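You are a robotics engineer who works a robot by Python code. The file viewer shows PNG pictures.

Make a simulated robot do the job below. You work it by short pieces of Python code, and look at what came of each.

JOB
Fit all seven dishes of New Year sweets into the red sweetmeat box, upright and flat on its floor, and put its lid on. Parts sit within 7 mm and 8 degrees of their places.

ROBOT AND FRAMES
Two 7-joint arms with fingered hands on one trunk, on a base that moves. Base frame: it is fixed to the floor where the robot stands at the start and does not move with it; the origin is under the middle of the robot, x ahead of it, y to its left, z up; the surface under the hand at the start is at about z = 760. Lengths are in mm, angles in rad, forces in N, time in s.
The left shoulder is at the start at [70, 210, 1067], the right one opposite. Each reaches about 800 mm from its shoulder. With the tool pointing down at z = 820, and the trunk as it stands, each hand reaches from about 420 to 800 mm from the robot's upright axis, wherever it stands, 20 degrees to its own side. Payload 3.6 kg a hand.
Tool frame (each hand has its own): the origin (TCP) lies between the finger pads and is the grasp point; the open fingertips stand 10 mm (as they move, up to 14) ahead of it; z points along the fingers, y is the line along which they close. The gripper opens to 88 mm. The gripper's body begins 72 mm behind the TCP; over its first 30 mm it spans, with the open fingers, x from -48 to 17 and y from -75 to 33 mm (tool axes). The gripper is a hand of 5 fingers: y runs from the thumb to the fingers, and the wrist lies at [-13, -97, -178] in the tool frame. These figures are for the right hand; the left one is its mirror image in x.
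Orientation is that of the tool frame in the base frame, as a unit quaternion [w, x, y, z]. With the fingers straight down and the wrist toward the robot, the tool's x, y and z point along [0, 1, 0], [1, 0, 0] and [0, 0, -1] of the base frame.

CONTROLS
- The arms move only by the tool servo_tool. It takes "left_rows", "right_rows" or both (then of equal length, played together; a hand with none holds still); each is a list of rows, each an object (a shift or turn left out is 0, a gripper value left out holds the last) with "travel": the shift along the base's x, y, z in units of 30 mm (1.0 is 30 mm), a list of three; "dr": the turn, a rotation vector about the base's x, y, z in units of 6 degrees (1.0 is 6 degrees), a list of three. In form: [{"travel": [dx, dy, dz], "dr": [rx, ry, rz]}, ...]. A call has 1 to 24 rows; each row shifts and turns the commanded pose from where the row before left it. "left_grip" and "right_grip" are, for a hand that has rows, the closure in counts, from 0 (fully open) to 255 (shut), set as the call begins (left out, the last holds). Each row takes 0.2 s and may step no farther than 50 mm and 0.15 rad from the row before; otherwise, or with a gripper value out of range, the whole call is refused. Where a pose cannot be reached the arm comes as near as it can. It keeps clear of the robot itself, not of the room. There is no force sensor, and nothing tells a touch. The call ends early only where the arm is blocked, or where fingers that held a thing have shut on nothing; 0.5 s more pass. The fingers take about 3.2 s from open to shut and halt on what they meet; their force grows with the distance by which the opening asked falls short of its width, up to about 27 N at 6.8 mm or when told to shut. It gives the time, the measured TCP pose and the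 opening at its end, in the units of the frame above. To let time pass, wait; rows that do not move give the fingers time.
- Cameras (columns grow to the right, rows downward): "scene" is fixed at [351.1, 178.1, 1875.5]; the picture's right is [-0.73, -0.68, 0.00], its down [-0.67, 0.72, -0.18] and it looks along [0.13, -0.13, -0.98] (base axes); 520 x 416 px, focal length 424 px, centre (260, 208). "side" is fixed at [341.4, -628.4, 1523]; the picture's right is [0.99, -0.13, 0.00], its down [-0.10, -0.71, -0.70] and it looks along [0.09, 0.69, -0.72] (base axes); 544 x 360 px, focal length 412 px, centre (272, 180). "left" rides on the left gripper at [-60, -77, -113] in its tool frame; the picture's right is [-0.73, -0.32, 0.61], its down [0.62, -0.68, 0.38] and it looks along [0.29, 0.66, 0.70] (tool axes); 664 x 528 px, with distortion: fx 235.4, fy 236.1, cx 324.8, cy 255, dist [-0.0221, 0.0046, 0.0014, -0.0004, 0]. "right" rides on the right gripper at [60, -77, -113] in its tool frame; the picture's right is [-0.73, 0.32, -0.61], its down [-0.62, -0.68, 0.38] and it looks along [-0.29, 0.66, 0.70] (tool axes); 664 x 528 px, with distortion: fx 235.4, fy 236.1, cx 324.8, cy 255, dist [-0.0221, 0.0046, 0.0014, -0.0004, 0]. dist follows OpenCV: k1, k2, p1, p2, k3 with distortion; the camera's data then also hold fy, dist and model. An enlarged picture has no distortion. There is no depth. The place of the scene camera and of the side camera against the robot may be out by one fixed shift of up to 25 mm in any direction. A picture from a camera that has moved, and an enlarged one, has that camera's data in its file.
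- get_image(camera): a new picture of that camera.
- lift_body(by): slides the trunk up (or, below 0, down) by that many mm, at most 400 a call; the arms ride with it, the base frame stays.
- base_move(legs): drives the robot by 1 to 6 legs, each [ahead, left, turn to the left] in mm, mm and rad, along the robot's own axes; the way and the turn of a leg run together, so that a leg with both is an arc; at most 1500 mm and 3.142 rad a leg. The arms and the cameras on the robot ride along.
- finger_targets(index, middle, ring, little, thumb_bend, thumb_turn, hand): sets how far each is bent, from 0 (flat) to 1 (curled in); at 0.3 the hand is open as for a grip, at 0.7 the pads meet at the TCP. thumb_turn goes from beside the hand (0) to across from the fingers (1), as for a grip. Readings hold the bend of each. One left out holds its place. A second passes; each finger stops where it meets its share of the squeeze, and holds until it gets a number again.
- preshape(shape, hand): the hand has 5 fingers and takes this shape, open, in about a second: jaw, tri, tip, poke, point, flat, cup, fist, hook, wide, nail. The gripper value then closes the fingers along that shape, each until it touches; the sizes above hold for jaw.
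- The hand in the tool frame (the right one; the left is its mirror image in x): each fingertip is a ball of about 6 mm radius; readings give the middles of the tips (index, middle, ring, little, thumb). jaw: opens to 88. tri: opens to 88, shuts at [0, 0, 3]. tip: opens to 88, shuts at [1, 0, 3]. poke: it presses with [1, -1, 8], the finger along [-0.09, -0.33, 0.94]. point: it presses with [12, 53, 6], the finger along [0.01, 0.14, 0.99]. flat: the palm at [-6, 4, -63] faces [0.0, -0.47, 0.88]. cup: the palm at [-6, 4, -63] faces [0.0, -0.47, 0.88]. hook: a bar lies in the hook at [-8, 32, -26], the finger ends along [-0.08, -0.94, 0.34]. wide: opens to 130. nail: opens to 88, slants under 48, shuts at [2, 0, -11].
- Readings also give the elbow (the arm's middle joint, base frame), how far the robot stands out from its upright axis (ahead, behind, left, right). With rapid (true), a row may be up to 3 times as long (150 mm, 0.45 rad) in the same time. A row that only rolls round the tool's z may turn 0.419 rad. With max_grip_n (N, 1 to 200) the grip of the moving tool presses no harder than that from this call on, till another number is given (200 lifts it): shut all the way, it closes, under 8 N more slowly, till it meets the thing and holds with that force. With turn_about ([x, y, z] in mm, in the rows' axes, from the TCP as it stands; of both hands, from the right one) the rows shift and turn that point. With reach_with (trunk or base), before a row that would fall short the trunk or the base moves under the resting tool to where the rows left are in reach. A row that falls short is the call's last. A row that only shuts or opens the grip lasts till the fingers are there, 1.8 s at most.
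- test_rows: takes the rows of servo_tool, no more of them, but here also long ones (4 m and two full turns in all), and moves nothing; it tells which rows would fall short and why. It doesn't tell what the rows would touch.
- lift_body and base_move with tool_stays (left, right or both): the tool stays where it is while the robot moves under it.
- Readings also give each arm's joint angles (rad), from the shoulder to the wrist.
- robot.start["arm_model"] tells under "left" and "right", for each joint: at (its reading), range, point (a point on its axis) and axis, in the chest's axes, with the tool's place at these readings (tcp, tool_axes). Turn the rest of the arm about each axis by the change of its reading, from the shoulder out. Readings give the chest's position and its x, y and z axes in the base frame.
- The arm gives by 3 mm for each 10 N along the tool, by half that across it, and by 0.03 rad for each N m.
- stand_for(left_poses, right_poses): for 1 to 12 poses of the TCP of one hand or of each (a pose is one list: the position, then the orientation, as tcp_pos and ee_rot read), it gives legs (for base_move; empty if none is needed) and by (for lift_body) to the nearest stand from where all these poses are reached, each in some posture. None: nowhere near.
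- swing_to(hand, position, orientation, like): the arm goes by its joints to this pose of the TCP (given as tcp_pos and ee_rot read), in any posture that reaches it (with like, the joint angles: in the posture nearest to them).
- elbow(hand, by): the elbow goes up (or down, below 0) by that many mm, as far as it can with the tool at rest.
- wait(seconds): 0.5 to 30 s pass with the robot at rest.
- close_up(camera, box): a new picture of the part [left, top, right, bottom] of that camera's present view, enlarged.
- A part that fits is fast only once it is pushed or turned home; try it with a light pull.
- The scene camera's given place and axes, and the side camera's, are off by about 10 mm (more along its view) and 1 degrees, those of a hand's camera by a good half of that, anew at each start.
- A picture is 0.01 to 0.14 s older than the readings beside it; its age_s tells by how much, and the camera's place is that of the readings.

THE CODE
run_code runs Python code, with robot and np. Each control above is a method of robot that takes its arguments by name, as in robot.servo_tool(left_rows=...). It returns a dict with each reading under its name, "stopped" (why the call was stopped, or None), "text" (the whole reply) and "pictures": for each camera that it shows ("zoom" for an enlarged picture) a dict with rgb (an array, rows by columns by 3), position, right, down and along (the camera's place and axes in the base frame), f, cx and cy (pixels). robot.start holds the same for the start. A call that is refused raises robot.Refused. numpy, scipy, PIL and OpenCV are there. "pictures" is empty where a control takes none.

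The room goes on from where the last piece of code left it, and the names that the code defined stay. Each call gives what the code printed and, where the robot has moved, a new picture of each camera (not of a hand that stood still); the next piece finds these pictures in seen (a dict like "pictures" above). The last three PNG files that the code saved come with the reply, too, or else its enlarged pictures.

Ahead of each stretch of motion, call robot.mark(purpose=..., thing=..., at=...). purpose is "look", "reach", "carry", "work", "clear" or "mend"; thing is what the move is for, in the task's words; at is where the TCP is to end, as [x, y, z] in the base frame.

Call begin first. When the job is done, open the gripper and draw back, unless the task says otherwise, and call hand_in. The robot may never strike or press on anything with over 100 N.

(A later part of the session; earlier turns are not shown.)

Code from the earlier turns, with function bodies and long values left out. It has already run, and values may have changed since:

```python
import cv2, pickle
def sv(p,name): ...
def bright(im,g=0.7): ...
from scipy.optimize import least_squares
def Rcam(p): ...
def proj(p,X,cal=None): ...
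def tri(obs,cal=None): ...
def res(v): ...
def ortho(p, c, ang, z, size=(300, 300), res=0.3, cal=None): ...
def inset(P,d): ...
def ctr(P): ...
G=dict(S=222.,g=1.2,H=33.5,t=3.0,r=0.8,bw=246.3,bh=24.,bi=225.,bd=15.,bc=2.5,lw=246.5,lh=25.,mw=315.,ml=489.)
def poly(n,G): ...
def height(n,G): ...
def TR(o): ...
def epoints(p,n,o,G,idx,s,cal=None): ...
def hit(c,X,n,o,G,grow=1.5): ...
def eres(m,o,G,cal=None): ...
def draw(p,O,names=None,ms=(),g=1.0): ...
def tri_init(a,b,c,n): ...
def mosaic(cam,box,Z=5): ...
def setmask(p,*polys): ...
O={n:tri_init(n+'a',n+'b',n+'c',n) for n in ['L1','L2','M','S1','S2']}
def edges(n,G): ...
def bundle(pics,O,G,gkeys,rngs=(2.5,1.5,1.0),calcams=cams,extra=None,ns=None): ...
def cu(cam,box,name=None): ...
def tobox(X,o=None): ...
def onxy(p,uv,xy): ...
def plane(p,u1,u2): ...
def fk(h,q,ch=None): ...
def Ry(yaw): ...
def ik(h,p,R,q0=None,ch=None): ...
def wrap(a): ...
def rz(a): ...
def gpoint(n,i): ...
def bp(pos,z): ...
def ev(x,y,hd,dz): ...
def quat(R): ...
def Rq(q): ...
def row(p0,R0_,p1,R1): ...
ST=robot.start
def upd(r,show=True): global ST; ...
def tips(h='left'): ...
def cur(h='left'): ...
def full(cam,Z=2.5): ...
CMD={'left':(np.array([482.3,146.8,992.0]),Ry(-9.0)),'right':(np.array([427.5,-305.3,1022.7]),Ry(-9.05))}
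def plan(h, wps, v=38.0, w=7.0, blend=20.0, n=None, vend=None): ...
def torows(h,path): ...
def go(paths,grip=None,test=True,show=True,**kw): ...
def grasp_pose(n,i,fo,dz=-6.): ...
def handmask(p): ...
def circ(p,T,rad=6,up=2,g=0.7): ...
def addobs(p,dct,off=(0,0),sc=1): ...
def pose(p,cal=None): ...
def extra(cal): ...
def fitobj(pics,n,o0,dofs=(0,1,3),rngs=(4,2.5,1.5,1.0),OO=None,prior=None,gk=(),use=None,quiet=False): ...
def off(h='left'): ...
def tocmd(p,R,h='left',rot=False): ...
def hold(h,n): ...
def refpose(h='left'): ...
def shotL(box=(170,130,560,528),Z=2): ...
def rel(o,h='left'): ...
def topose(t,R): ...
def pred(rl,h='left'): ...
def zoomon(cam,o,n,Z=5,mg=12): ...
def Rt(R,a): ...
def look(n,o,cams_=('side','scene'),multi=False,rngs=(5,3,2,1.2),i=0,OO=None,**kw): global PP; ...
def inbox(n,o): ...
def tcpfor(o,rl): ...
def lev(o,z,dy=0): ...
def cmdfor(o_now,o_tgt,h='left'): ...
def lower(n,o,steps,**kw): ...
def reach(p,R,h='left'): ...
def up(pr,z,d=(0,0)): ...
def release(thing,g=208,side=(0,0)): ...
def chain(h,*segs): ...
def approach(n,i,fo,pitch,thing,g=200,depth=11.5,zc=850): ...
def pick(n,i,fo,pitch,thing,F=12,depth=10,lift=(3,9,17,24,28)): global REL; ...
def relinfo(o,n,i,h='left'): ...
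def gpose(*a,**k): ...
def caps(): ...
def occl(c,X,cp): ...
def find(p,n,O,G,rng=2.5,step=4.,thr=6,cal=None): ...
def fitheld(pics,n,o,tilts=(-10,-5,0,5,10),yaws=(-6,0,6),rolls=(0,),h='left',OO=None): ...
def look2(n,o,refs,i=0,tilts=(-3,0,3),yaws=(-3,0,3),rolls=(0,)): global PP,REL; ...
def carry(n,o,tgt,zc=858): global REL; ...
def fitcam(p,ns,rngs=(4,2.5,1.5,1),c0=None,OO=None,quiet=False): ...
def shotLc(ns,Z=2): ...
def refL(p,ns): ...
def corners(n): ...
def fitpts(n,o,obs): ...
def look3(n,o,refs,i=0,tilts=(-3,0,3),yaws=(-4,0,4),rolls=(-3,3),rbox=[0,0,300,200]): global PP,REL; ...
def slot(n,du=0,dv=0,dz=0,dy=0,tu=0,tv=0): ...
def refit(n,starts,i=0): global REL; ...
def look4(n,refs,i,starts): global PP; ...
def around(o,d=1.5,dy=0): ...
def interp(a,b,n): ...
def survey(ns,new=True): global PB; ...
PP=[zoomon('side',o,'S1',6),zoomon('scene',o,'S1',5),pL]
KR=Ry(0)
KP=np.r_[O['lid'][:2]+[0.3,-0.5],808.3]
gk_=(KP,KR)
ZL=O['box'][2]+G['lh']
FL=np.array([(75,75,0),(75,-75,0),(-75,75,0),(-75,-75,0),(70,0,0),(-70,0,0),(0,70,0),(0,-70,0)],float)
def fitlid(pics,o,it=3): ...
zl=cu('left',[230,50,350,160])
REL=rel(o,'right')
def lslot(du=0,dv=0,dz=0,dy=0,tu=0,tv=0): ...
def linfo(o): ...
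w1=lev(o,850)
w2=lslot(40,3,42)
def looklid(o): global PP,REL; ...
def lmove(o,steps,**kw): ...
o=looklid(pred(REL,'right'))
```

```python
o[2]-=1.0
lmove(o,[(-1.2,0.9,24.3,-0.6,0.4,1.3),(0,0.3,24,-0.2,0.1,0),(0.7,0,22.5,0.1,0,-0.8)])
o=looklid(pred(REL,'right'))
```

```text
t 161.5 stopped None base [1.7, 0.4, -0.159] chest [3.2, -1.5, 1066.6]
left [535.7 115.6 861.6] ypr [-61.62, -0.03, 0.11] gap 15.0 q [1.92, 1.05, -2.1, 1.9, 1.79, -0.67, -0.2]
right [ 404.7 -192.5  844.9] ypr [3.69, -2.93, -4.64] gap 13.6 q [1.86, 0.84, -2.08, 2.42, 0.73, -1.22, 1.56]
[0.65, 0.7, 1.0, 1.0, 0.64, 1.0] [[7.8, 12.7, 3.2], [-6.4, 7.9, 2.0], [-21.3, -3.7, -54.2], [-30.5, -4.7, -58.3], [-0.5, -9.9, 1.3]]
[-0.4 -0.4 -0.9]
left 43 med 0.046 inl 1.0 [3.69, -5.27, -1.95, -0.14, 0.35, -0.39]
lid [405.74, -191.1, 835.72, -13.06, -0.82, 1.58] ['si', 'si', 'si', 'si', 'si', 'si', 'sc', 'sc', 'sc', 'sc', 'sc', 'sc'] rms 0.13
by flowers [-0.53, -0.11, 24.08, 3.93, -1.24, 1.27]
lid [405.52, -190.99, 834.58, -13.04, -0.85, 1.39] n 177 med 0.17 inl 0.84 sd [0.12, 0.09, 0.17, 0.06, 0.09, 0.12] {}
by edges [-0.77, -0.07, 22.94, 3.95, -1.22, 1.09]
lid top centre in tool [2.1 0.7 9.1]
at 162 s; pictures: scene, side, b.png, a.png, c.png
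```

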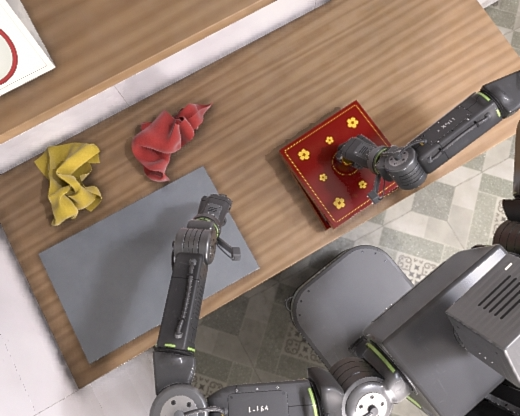

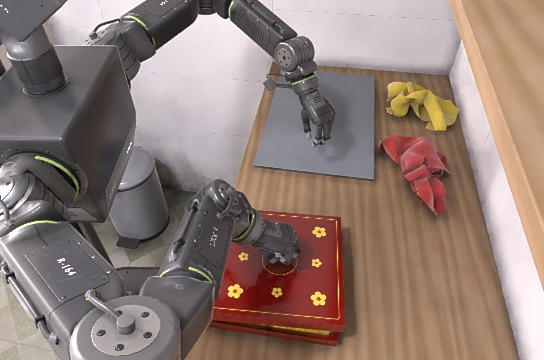

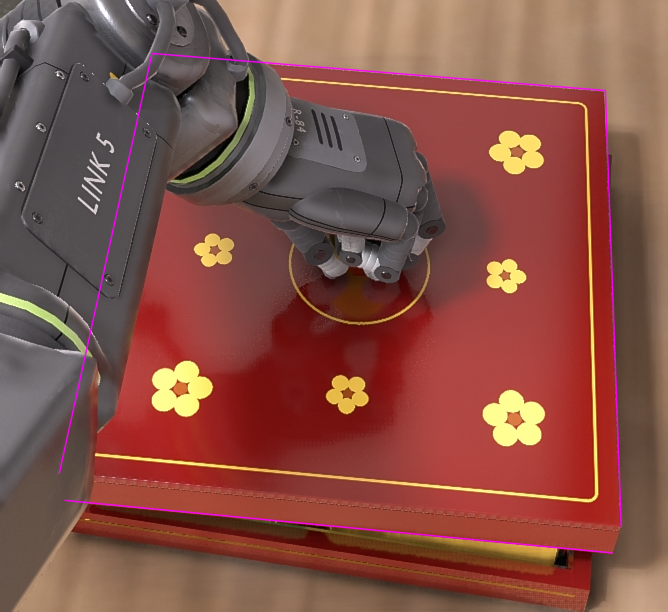

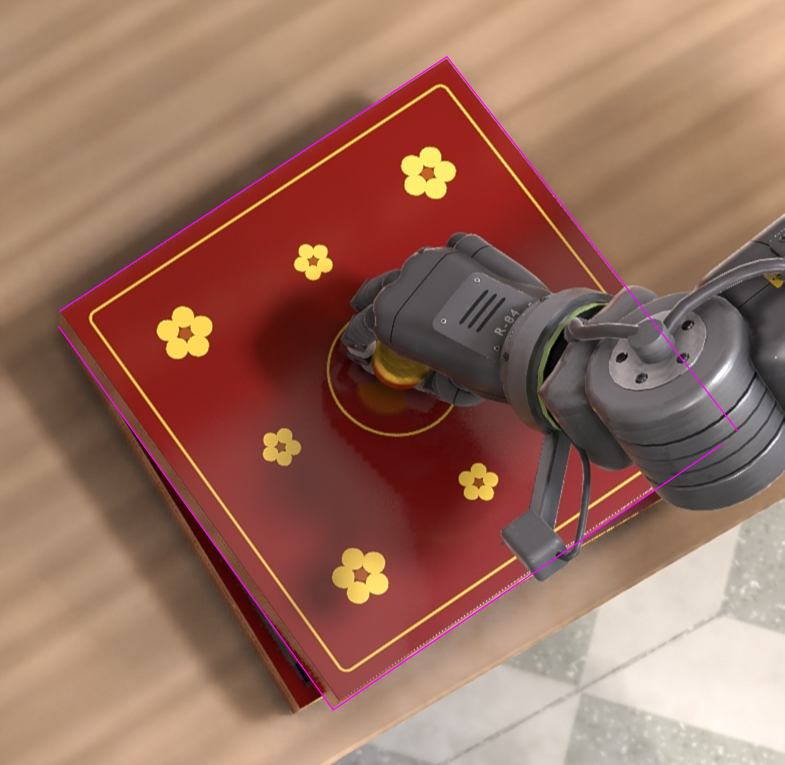

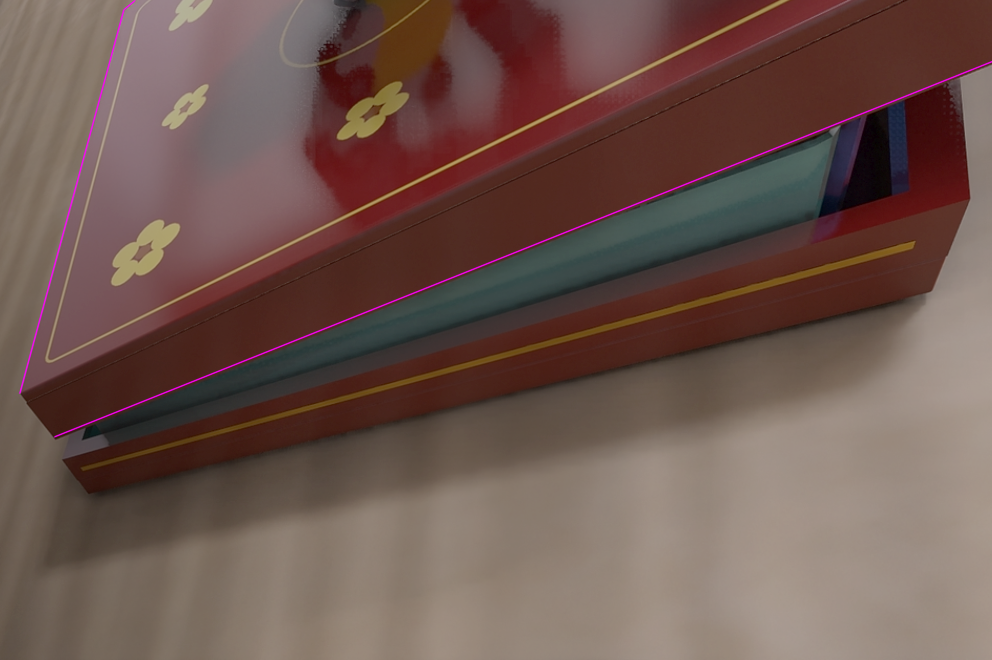

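```python
upd(robot.wait(seconds=0.5));tips('right')
o=looklid(o)
```

```text
t 162.0 stopped None base [1.7, 0.4, -0.159] chest [3.2, -1.5, 1066.6]
left [535.7 115.7 861.6] ypr [-61.62, -0.03, 0.11] gap 15.0 q [1.92, 1.05, -2.1, 1.9, 1.79, -0.67, -0.2]
right [ 404.6 -192.4  844.7] ypr [3.69, -2.93, -4.64] gap 13.6 q [1.86, 0.84, -2.08, 2.42, 0.73, -1.22, 1.56]
[0.65, 0.7, 1.0, 1.0, 0.64, 1.0] [[7.8, 12.7, 3.2], [-6.4, 7.9, 2.0], [-21.3, -3.7, -54.2], [-30.5, -4.7, -58.3], [-0.5, -9.9, 1.3]]
left 46 med 0.045 inl 0.98 [3.76, -5.34, -1.98, -0.14, 0.35, -0.39]
lid [405.54, -190.89, 835.24, -12.55, -0.52, 1.7] ['si', 'si', 'si', 'si', 'si', 'si', 'sc', 'sc', 'sc', 'sc', 'sc', 'sc'] rms 0.12
by flowers [-0.78, 0.03, 23.6, 4.44, -0.99, 1.48]
lid [405.39, -190.81, 834.18, -12.55, -0.57, 1.5] n 178 med 0.14 inl 0.82 sd [0.11, 0.09, 0.16, 0.06, 0.09, 0.11] {}
by edges [-0.94, 0.06, 22.54, 4.44, -0.98, 1.27]
lid top centre in tool [2.2 0.5 9.4]
at 162 s; pictures: scene, side, b.png, a.png, c.png
```

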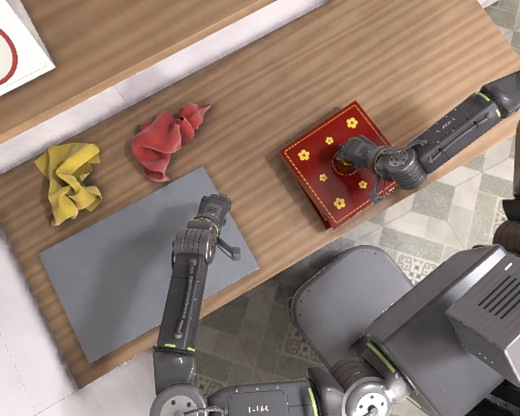

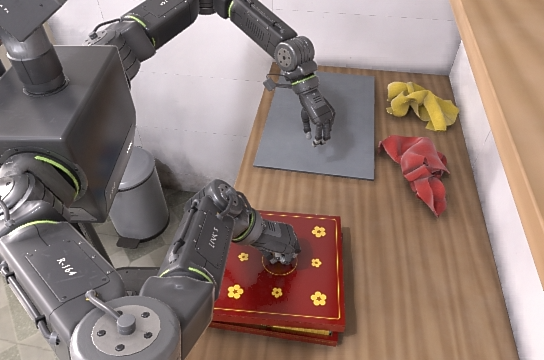

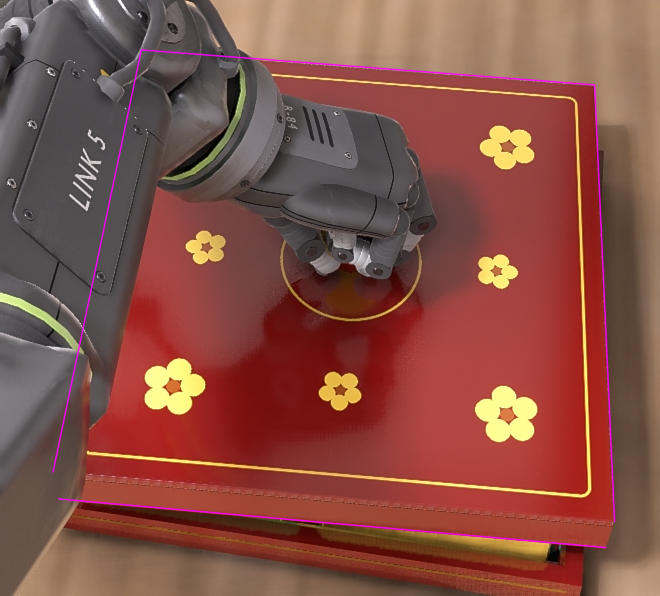

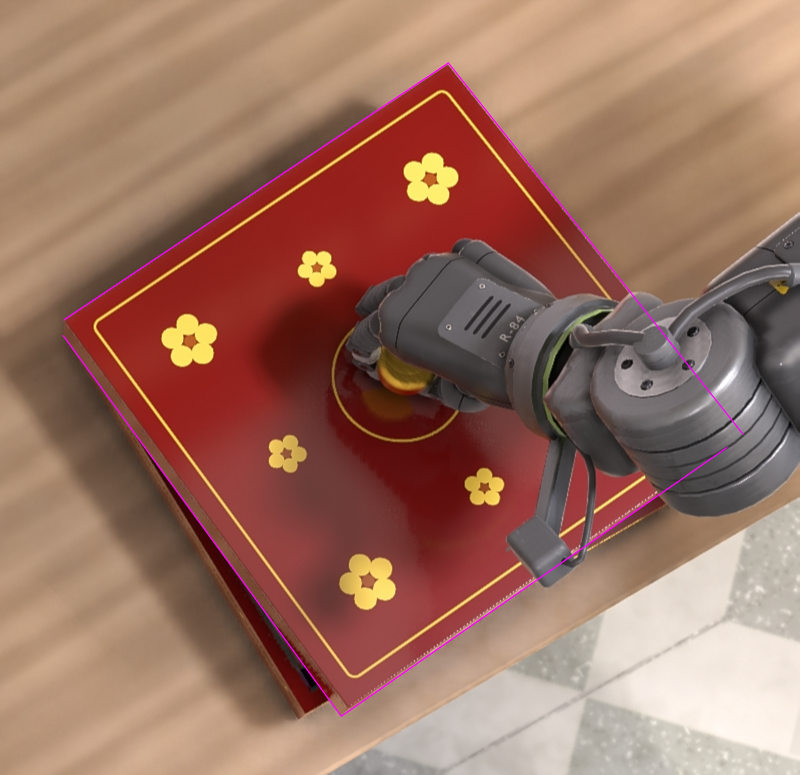

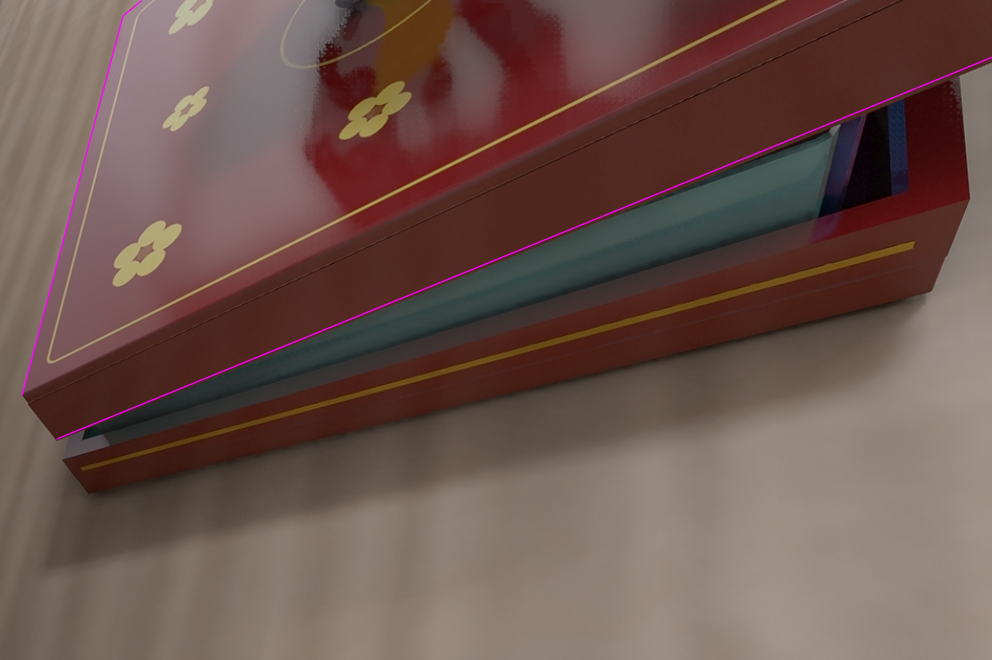

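```python
o[2]-=1.0
lmove(o,[(-0.4,0,23,3.2,-0.7,1.0),(0.3,0,23,1.3,-0.2,0.2),(0.7,0,22,-0.1,0.1,-0.3),(0.7,0,20,-0.4,0.1,-0.4),(0.6,0,17,-0.4,0.1,-0.4),(0.5,0,14,-0.4,0.1,-0.4)])
o=looklid(pred(REL,'right'))
```

```text
t 163.7 stopped None base [1.7, 0.4, -0.159] chest [1.4, -0.8, 1068.0]
left [534.  116.8 862. ] ypr [-61.62, -0.03, 0.11] gap 15.0 q [1.92, 1.05, -2.1, 1.9, 1.79, -0.67, -0.2]
right [ 406.1 -194.2  840. ] ypr [-1.01, -5.4, -4.5] gap 14.5 q [1.83, 0.81, -2.09, 2.43, 0.66, -1.3, 1.68]
[0.66, 0.7, 1.0, 1.0, 0.62, 1.0] [[7.2, 12.3, 2.3], [-7.3, 6.9, 1.7], [-21.3, -3.7, -54.2], [-30.5, -4.7, -58.3], [0.9, -10.3, 0.8]]
[ 0.3 -1.6  2.9]
left 43 med 0.063 inl 1.0 [3.68, -6.12, -2.03, -0.13, 0.37, -0.44]
lid [407.14, -192.74, 830.78, -22.16, 0.01, 0.06] ['si', 'si', 'si', 'si', 'si', 'si', 'sc', 'sc', 'sc', 'sc', 'sc', 'sc'] rms 0.12
by flowers [1.29, -1.27, 19.14, -5.17, -0.01, 0.06]
lid [407.18, -192.71, 829.52, -22.16, 0.01, -0.06] n 179 med 0.1 inl 0.89 sd [0.1, 0.09, 0.16, 0.06, 0.08, 0.1] {}
by edges [1.32, -1.23, 17.88, -5.17, 0.03, -0.05]
lid top centre in tool [2.2 0.1 9.1]
at 164 s; pictures: scene, right, side, b.png, a.png, c.png
```

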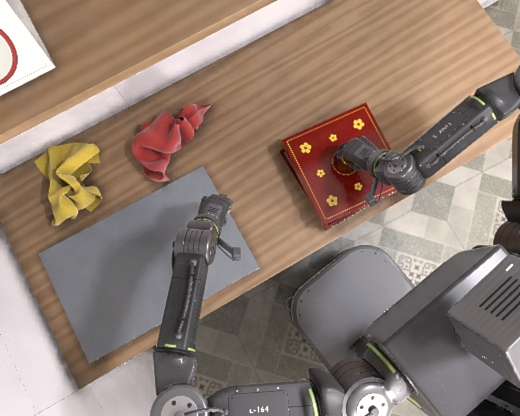

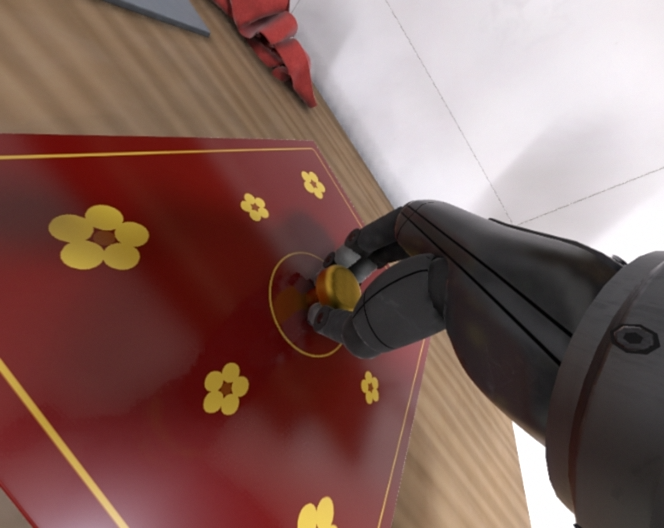

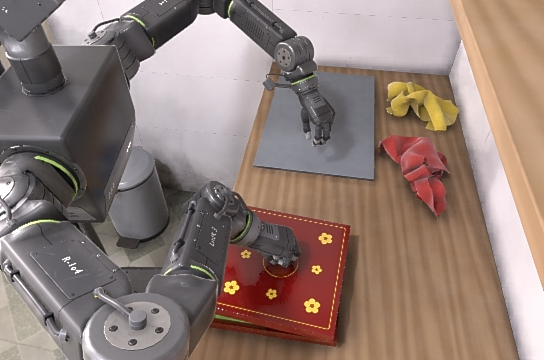

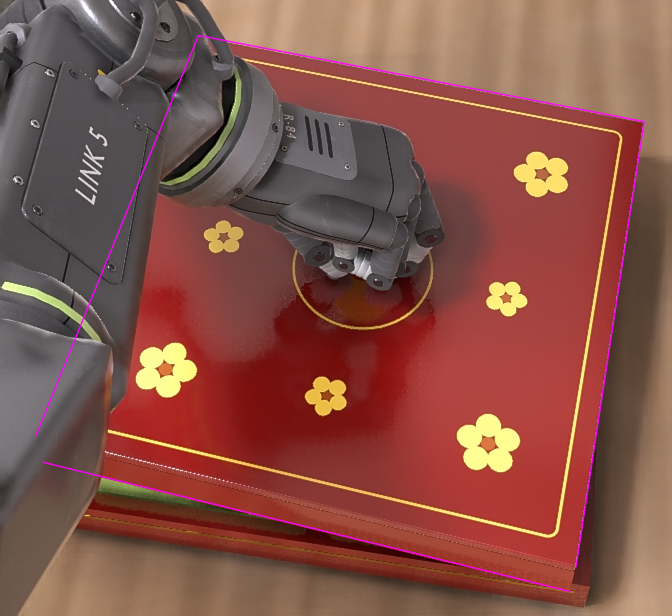

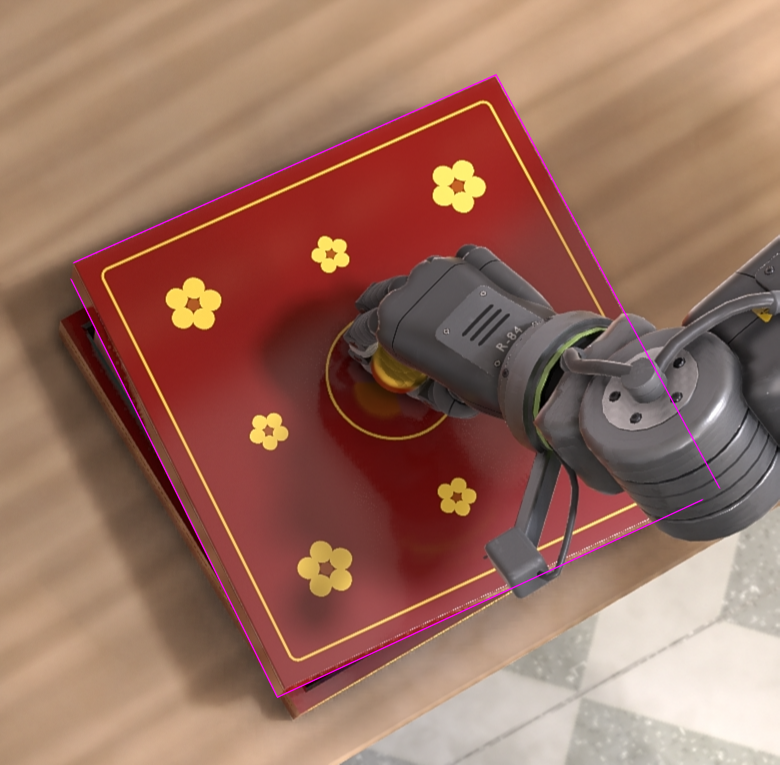

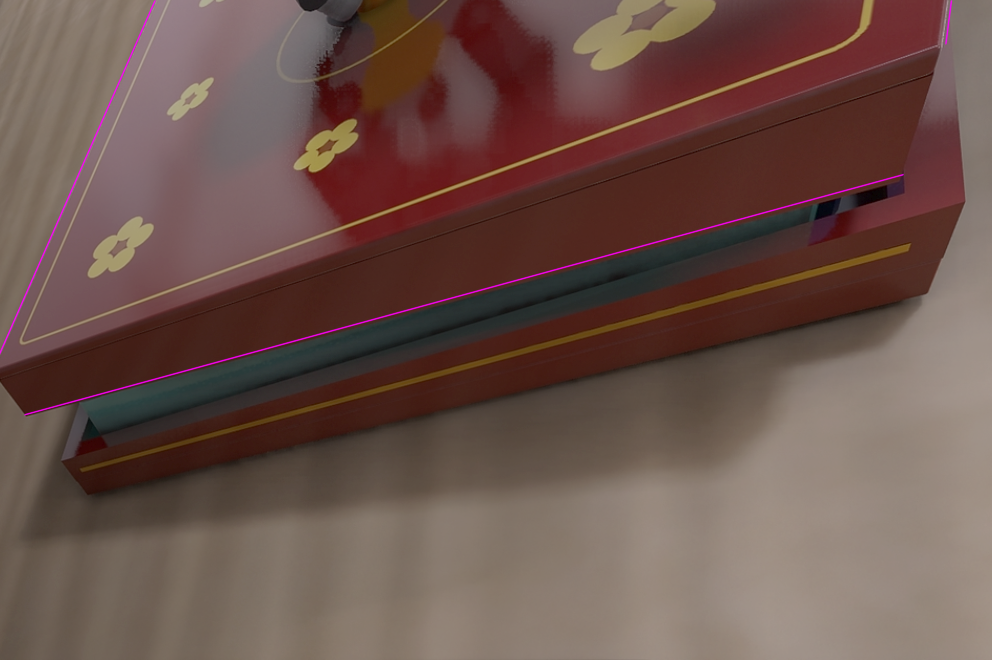

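```python
robot.mark(purpose='mend',thing='lid',at=[float(O['box'][0]),float(O['box'][1]),float(ZL+10)])
o[2]=ZL+17.9-3.3
lmove(o,[(1.3,-1.2,19,-5.2),(1.2,-1.1,24,-5.1),(1,-0.9,26.5,-4.4),(0.7,-0.6,27,-3.1),(0.4,-0.3,27,-1.7),(0.1,-0.1,27,-0.6),(0,0,27,0),(0,0,27,0)])
o=looklid(pred(REL,'right'))
```

```text
t 165.5 stopped None base [1.7, 0.4, -0.159] chest [4.1, 0.2, 1067.3]
left [534.1 117.7 862.6] ypr [-61.62, 0.0, 0.0] gap 15.0 q [1.92, 1.05, -2.1, 1.9, 1.79, -0.67, -0.2]
right [ 404.8 -192.5  847.3] ypr [4.01, -5.21, -4.24] gap 14.6 q [1.86, 0.86, -2.09, 2.45, 0.67, -1.23, 1.59]
[0.66, 0.7, 1.0, 1.0, 0.62, 1.0] [[7.0, 11.7, 1.9], [-7.4, 7.7, 0.6], [-21.3, -3.7, -54.2], [-30.5, -4.7, -58.3], [0.1, -10.4, 0.9]]
[-0.1 -1.4 -2.2]
left 44 med 0.091 inl 1.0 [3.59, -5.89, -2.62, -0.11, 0.36, -0.41]
lid [405.09, -191.07, 838.83, -16.15, -0.81, -0.17] ['si', 'si', 'si', 'si', 'si', 'si', 'sc', 'sc', 'sc', 'sc', 'sc', 'sc'] rms 0.12
by flowers [-1.16, -0.28, 27.19, 0.84, -0.72, -0.4]
lid [405.04, -190.99, 837.58, -16.11, -0.79, -0.19] n 175 med 0.07 inl 0.9 sd [0.1, 0.08, 0.15, 0.06, 0.08, 0.09] {}
by edges [-1.22, -0.21, 25.94, 0.88, -0.7, -0.41]
lid top centre in tool [ 2.  -0.4  8.3]
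at 166 s; pictures: scene, right, side, b.png, a.png, c.png
```

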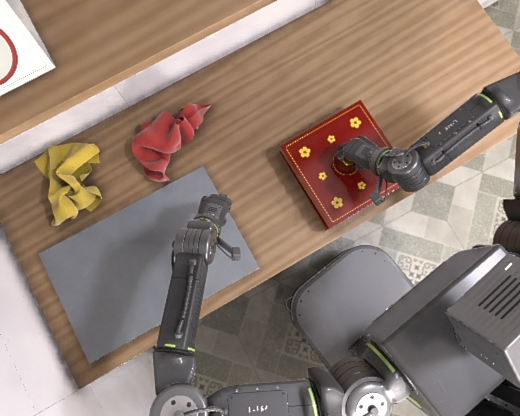

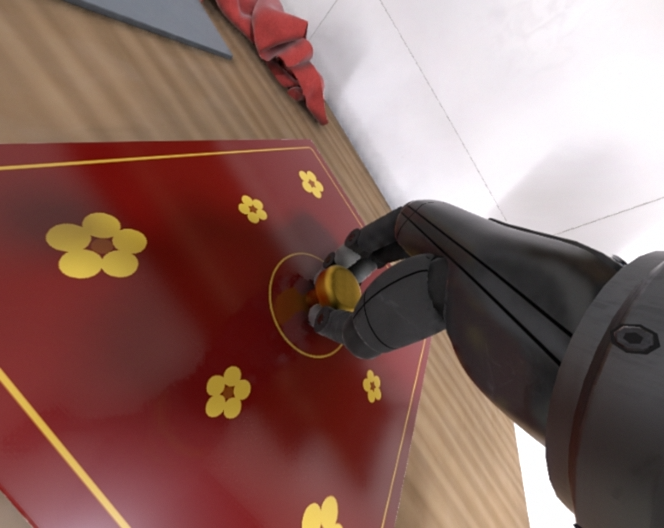

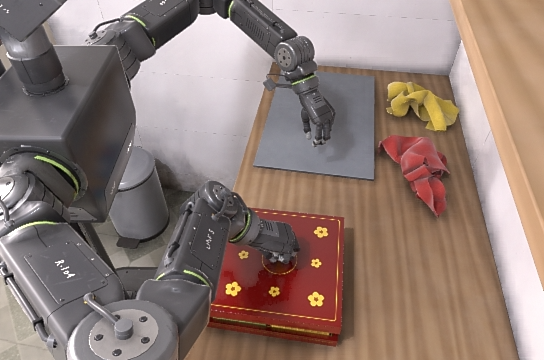

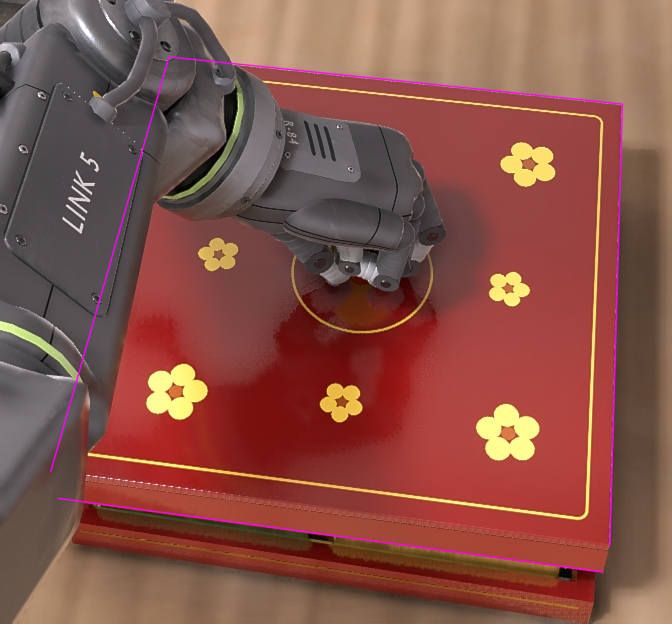

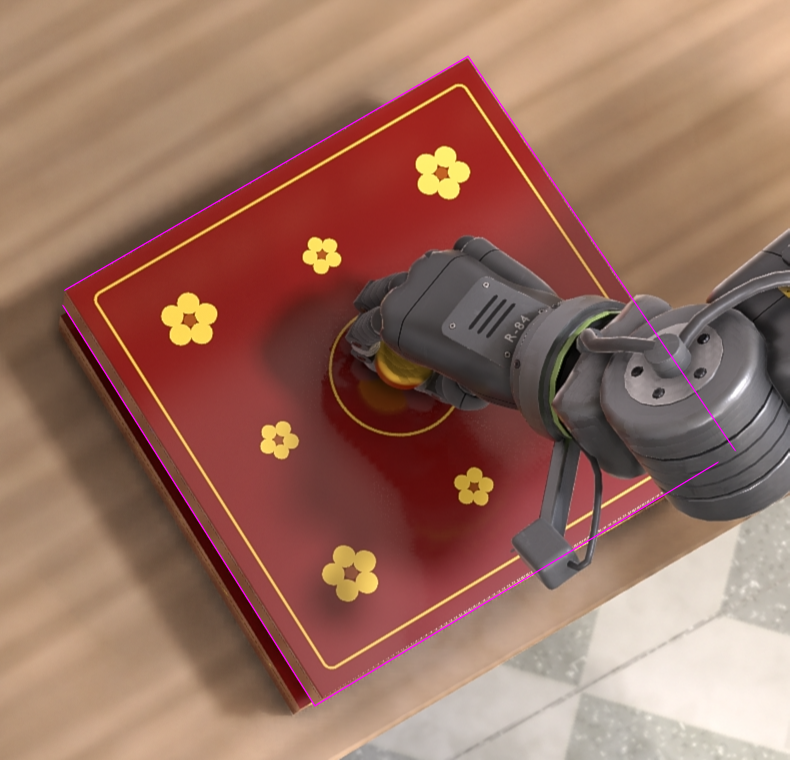

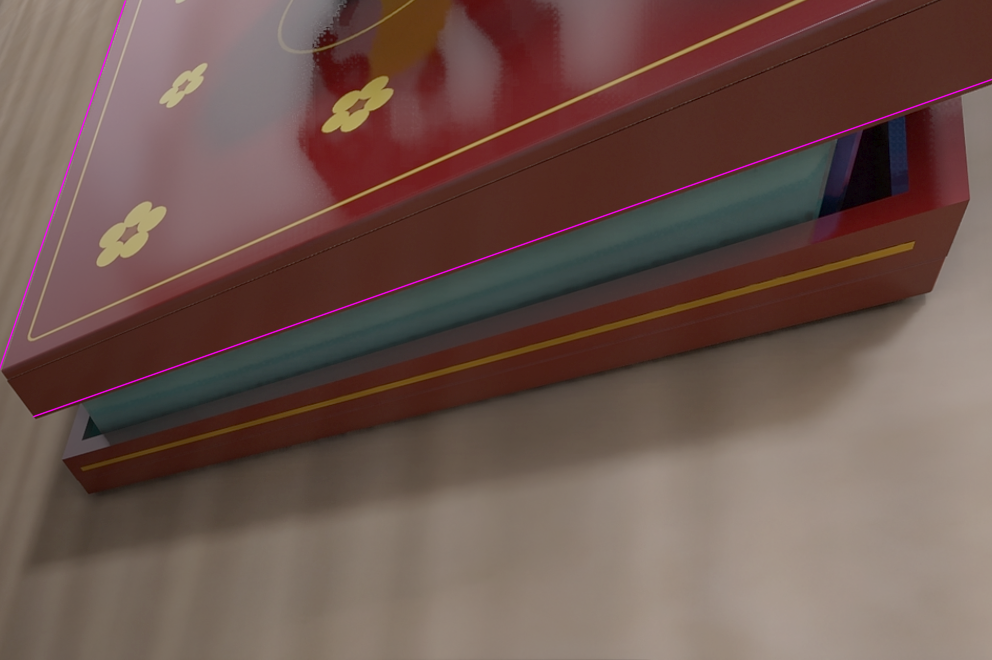

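```python
robot.mark(purpose='carry',thing='lid',at=[float(O['box'][0]),float(O['box'][1]),float(ZL+10)])
o[2]-=1.2
lmove(o,[(-0.3,0,23.5,0.2,-0.4,-0.3),(0,0,17,0,-0.3,-0.2),(0,0,11.5,0,-0.3,-0.2)])
o=looklid(pred(REL,'right'))
```

```text
t 166.6 stopped None base [1.7, 0.4, -0.159] chest [4.1, 0.2, 1067.8]
left [534.1 117.6 862.5] ypr [-61.62, -0.03, 0.11] gap 15.0 q [1.92, 1.05, -2.1, 1.9, 1.79, -0.67, -0.2]
right [ 406.2 -192.7  833.9] ypr [2.95, -5.49, -3.95] gap 14.6 q [1.82, 0.84, -2.11, 2.43, 0.61, -1.23, 1.63]
[0.66, 0.7, 1.0, 1.0, 0.62, 1.0] [[7.0, 11.7, 1.9], [-7.4, 7.7, 0.6], [-21.3, -3.7, -54.2], [-30.5, -4.7, -58.3], [0.1, -10.4, 0.9]]
[ 0.1 -1.4 -1.2]
left 41 med 0.077 inl 1.0 [3.16, -5.98, -1.76, -0.13, 0.33, -0.43]
lid [406.99, -191.15, 824.92, -16.75, -0.29, -0.22] ['si', 'si', 'si', 'si', 'si', 'si', 'sc', 'sc', 'sc', 'sc', 'sc', 'sc'] rms 0.13
by flowers [0.68, 0.21, 13.28, 0.24, -0.22, -0.29]
lid [406.94, -191.04, 823.7, -16.72, -0.42, -0.41] n 179 med 0.12 inl 0.81 sd [0.11, 0.08, 0.17, 0.06, 0.09, 0.11] {}
by edges [0.61, 0.29, 12.05, 0.27, -0.28, -0.51]
lid top centre in tool [2.1 0.  8.9]
at 167 s; pictures: scene, right, side, b.png, a.png, c.png
```

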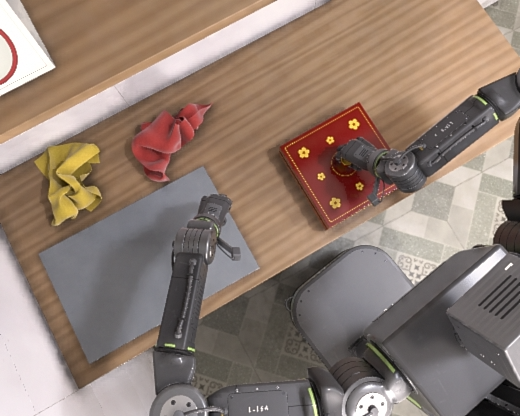

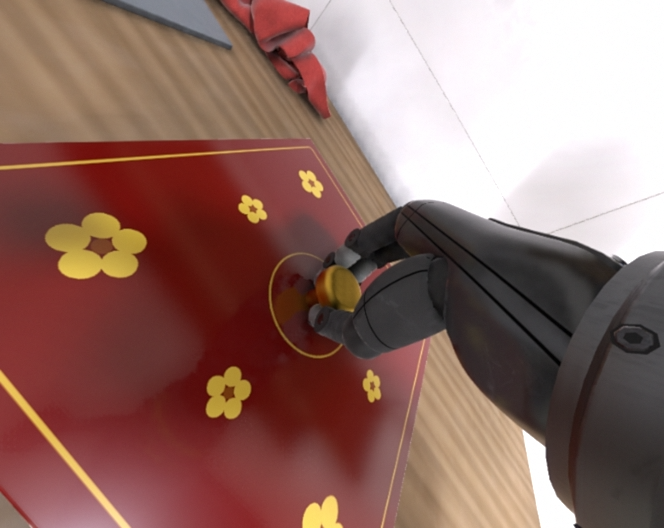

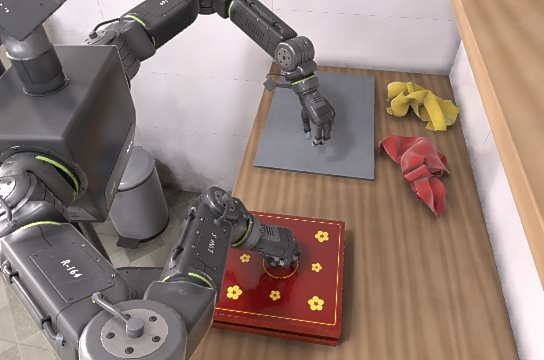

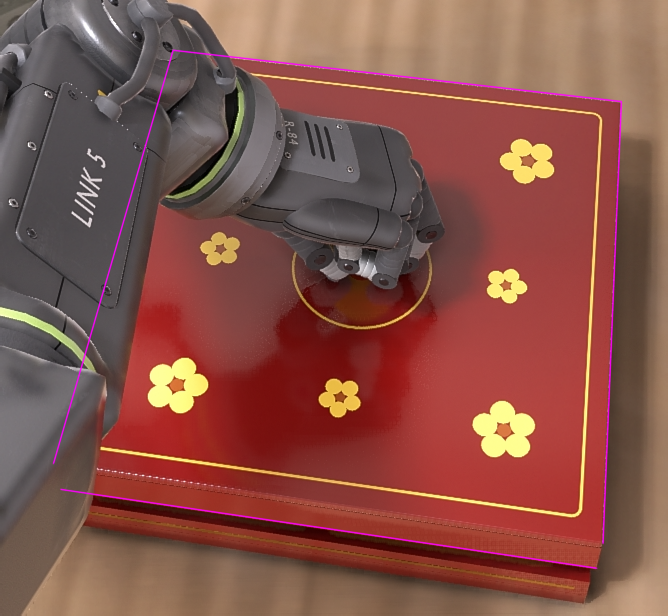

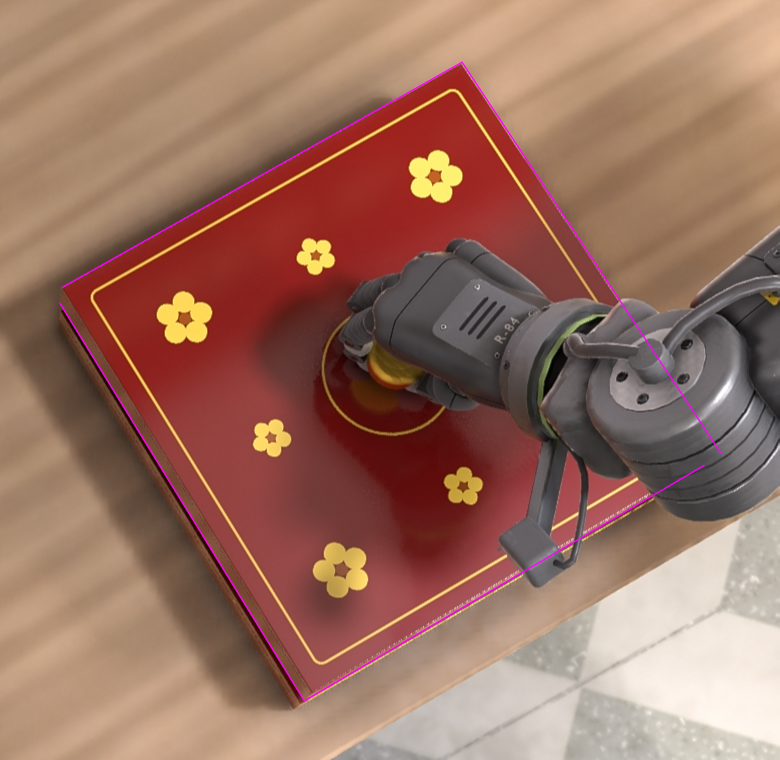

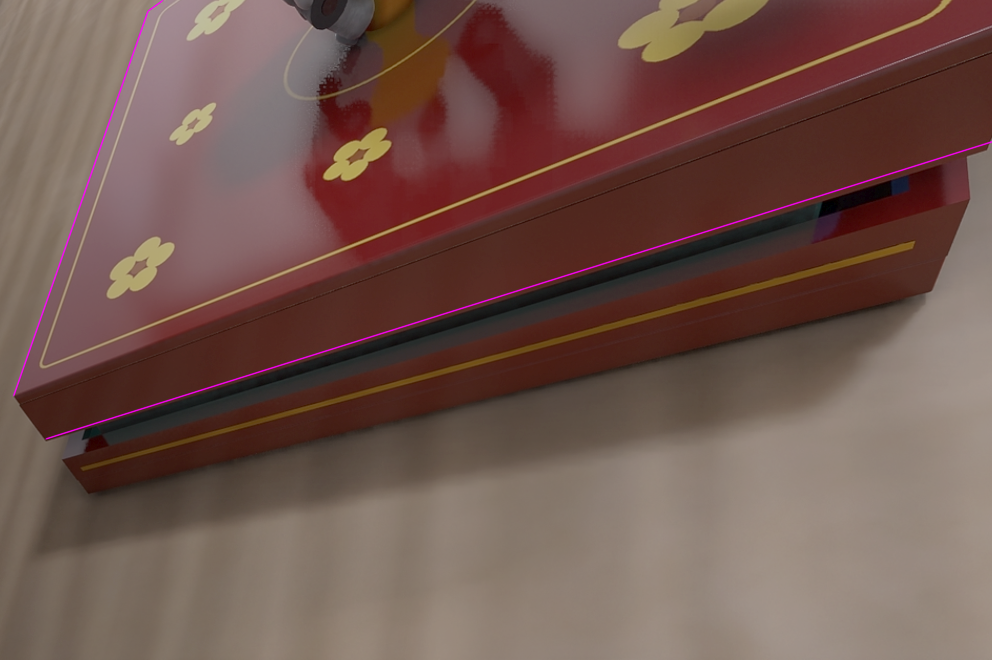

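```python
o[2]-=1.2
lmove(o,[(0.4,0.1,8,0.1,-0.1,-0.2),(0.1,0,2.5),(0,0,-1),(0,0,-3)])
o=looklid(pred(REL,'right'))
```

```text
t 167.7 stopped None base [1.7, 0.4, -0.159] chest [3.1, 0.3, 1068.1]
left [533.6 117.7 862.9] ypr [-61.62, -0.03, 0.11] gap 15.0 q [1.92, 1.05, -2.1, 1.9, 1.79, -0.67, -0.2]
right [ 404.8 -193.3  821.6] ypr [2.91, -5.19, -3.3] gap 14.7 q [1.78, 0.84, -2.12, 2.42, 0.57, -1.22, 1.64]
[0.66, 0.7, 1.0, 1.0, 0.62, 1.0] [[7.0, 11.7, 1.9], [-7.2, 8.6, 2.1], [-21.3, -3.7, -54.2], [-30.5, -4.7, -58.3], [0.2, -9.9, 0.4]]
[-0.6 -2.   1.6]
left 23 med 0.214 inl 0.91 [3.3, -6.8, -1.77, -0.05, 0.31, -0.41]
lid [406.28, -190.67, 812.84, -16.91, 0.02, 0.08] ['si', 'si', 'si', 'si', 'si', 'si', 'sc', 'sc', 'sc', 'sc', 'sc', 'sc'] rms 0.12
by flowers [-0.14, 0.45, 1.2, 0.08, -0.0, 0.08]
lid [406.26, -190.23, 811.5, -16.97, -0.26, -0.41] n 140 med 0.14 inl 0.8 sd [0.12, 0.11, 0.23, 0.07, 0.11, 0.18] {}
by edges [-0.29, 0.87, -0.14, 0.02, -0.13, -0.47]
lid top centre in tool [3.1 0.8 8.7]
at 168 s; pictures: scene, right, side, b.png, a.png, c.png
```

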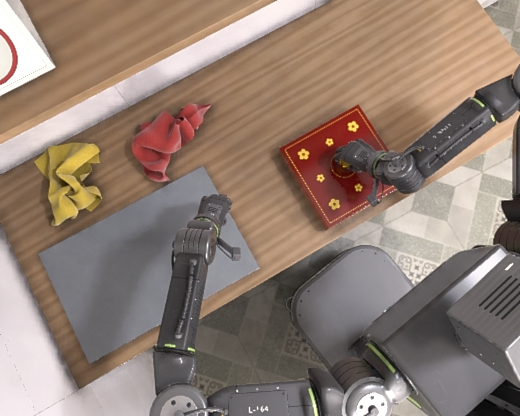

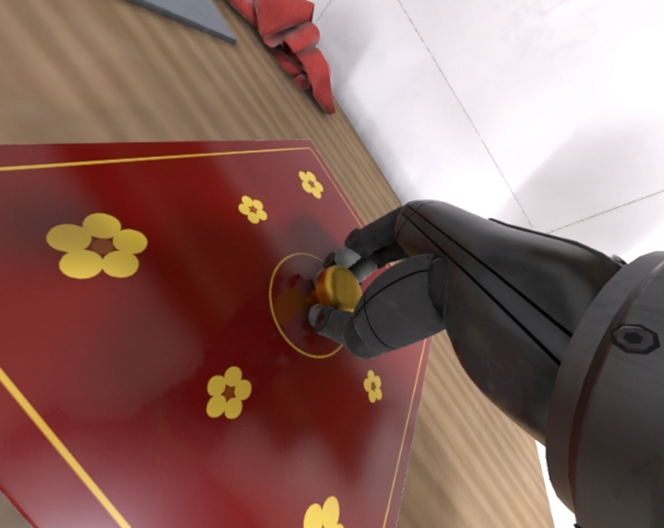

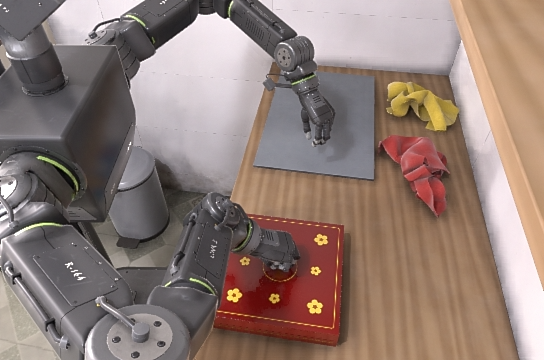

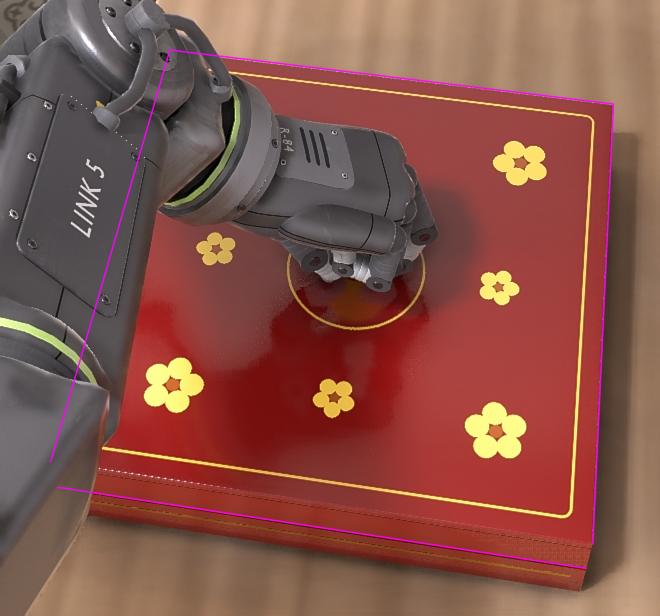

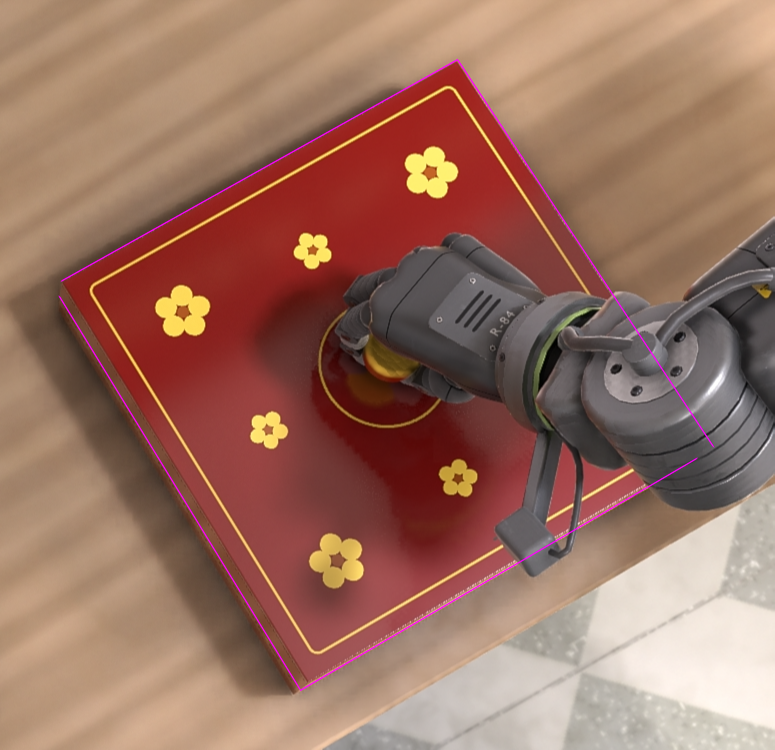

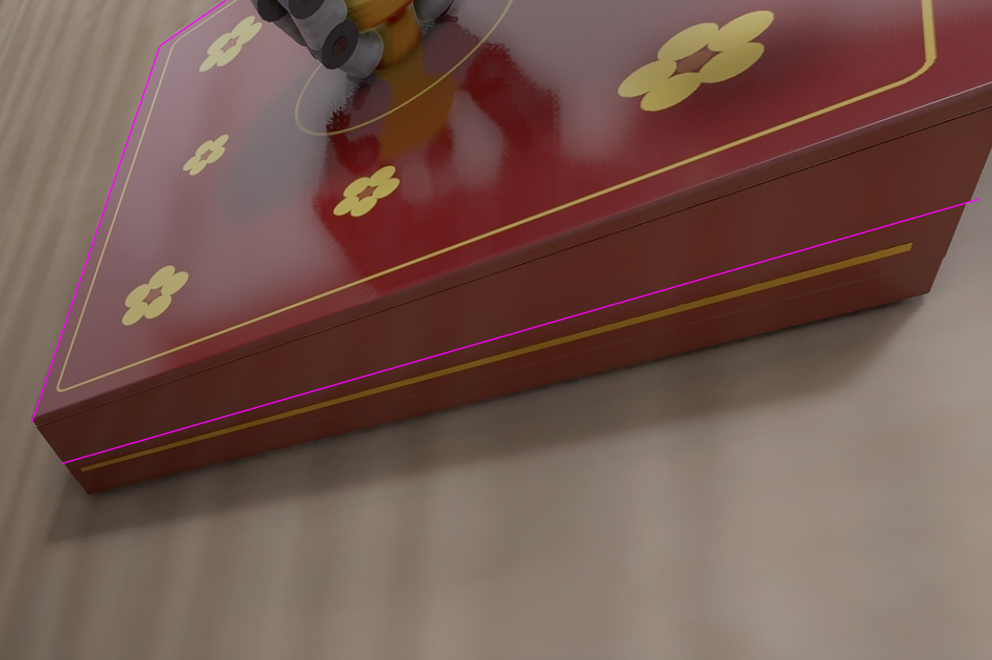

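```python
c=CMD['right'];end=(np.array([440,-400,925.]),Ry(0))
robot.mark(purpose='clear',thing='lid',at=end[0].tolist())
go({'right':[up(c,2.5),up(c,4),up(c,5.5),up(c,6.5),up(c,7)]},grip={'right':105});tips('right')
if ST['right_finger_gap']>42:
    c=CMD['right'];pth=[up(c,8),up(c,24)];CMD['right']=pth[-1]
    pth+=plan('right',[up(c,55,(12,-15)),end],v=42);CMD['right']=c
    go({'right':pth,'left':hold('left',len(pth))},grip={'right':0,'left':0})
    o=looklid(lslot(0,0,1.2))
    print(fitobj(PP,'box',O['box'],(0,1,3),(1.5,1)))
    sv(bright(PP[2]['rgb'],0.65)[:,400:],'c.png');sv(PP[0],'b.png')
```

```text
t 169.2 stopped None base [1.7, 0.5, -0.159] chest [3.5, 0.5, 1067.9]
left [534.  117.9 862.6] ypr [-61.62, -0.03, 0.11] gap 15.0 q [1.92, 1.05, -2.1, 1.9, 1.79, -0.67, -0.2]
right [ 405.5 -192.2  824.9] ypr [2.92, -5.51, -3.3] gap 51.8 q [1.79, 0.84, -2.12, 2.42, 0.58, -1.22, 1.64]
[0.46, 0.46, 0.96, 0.98, 0.47, 1.0] [[6.3, 32.3, 3.0], [-6.4, 31.9, 3.0], [-21.0, -4.7, -47.8], [-31.0, -6.9, -53.8], [0.5, -31.6, 2.9]]
t 171.9 stopped None base [1.7, 0.4, -0.159] chest [2.3, -1.0, 1067.0]
left [533.9 117.3 862.7] ypr [-61.62, 0.11, 0.03] gap 82.0 q [1.92, 1.05, -2.1, 1.9, 1.79, -0.67, -0.2]
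right [ 440.5 -398.5  922.8] ypr [0.16, 0.0, -0.16] gap 88.1 q [2.13, 1.36, -2.08, 2.04, 1.34, -1.0, 0.59]
left 23 med 0.18 inl 0.83 [3.29, -6.85, -1.79, -0.05, 0.32, -0.42]
lid [406.27, -190.53, 812.5, -16.85, 0.18, -0.06] ['si', 'si', 'si', 'si', 'sc', 'sc', 'sc', 'sc', 'sc', 'sc', 'sc', 'sc'] rms 0.13
by flowers [-0.19, 0.58, 0.86, 0.14, 0.19, -0.0]
lid [406.01, -190.0, 812.05, -17.01, -0.49, -0.41] n 161 med 0.23 inl 0.73 sd [0.13, 0.16, 0.22, 0.07, 0.14, 0.19] {}
by edges [-0.59, 1.01, 0.41, -0.02, -0.35, -0.54]
lid top centre in tool [208.4 -33.6 109.7]
box [406.24, -191.25, 786.8, -16.94, 0.0, 0.0] n 46 med 0.11 inl 0.91 sd [5.74, 1.75, 0.1] {}
[ 406.2 -191.3  786.8  -16.9    0.     0. ]
at 172 s; pictures: scene, right, left, side, a.png, c.png, b.png
```

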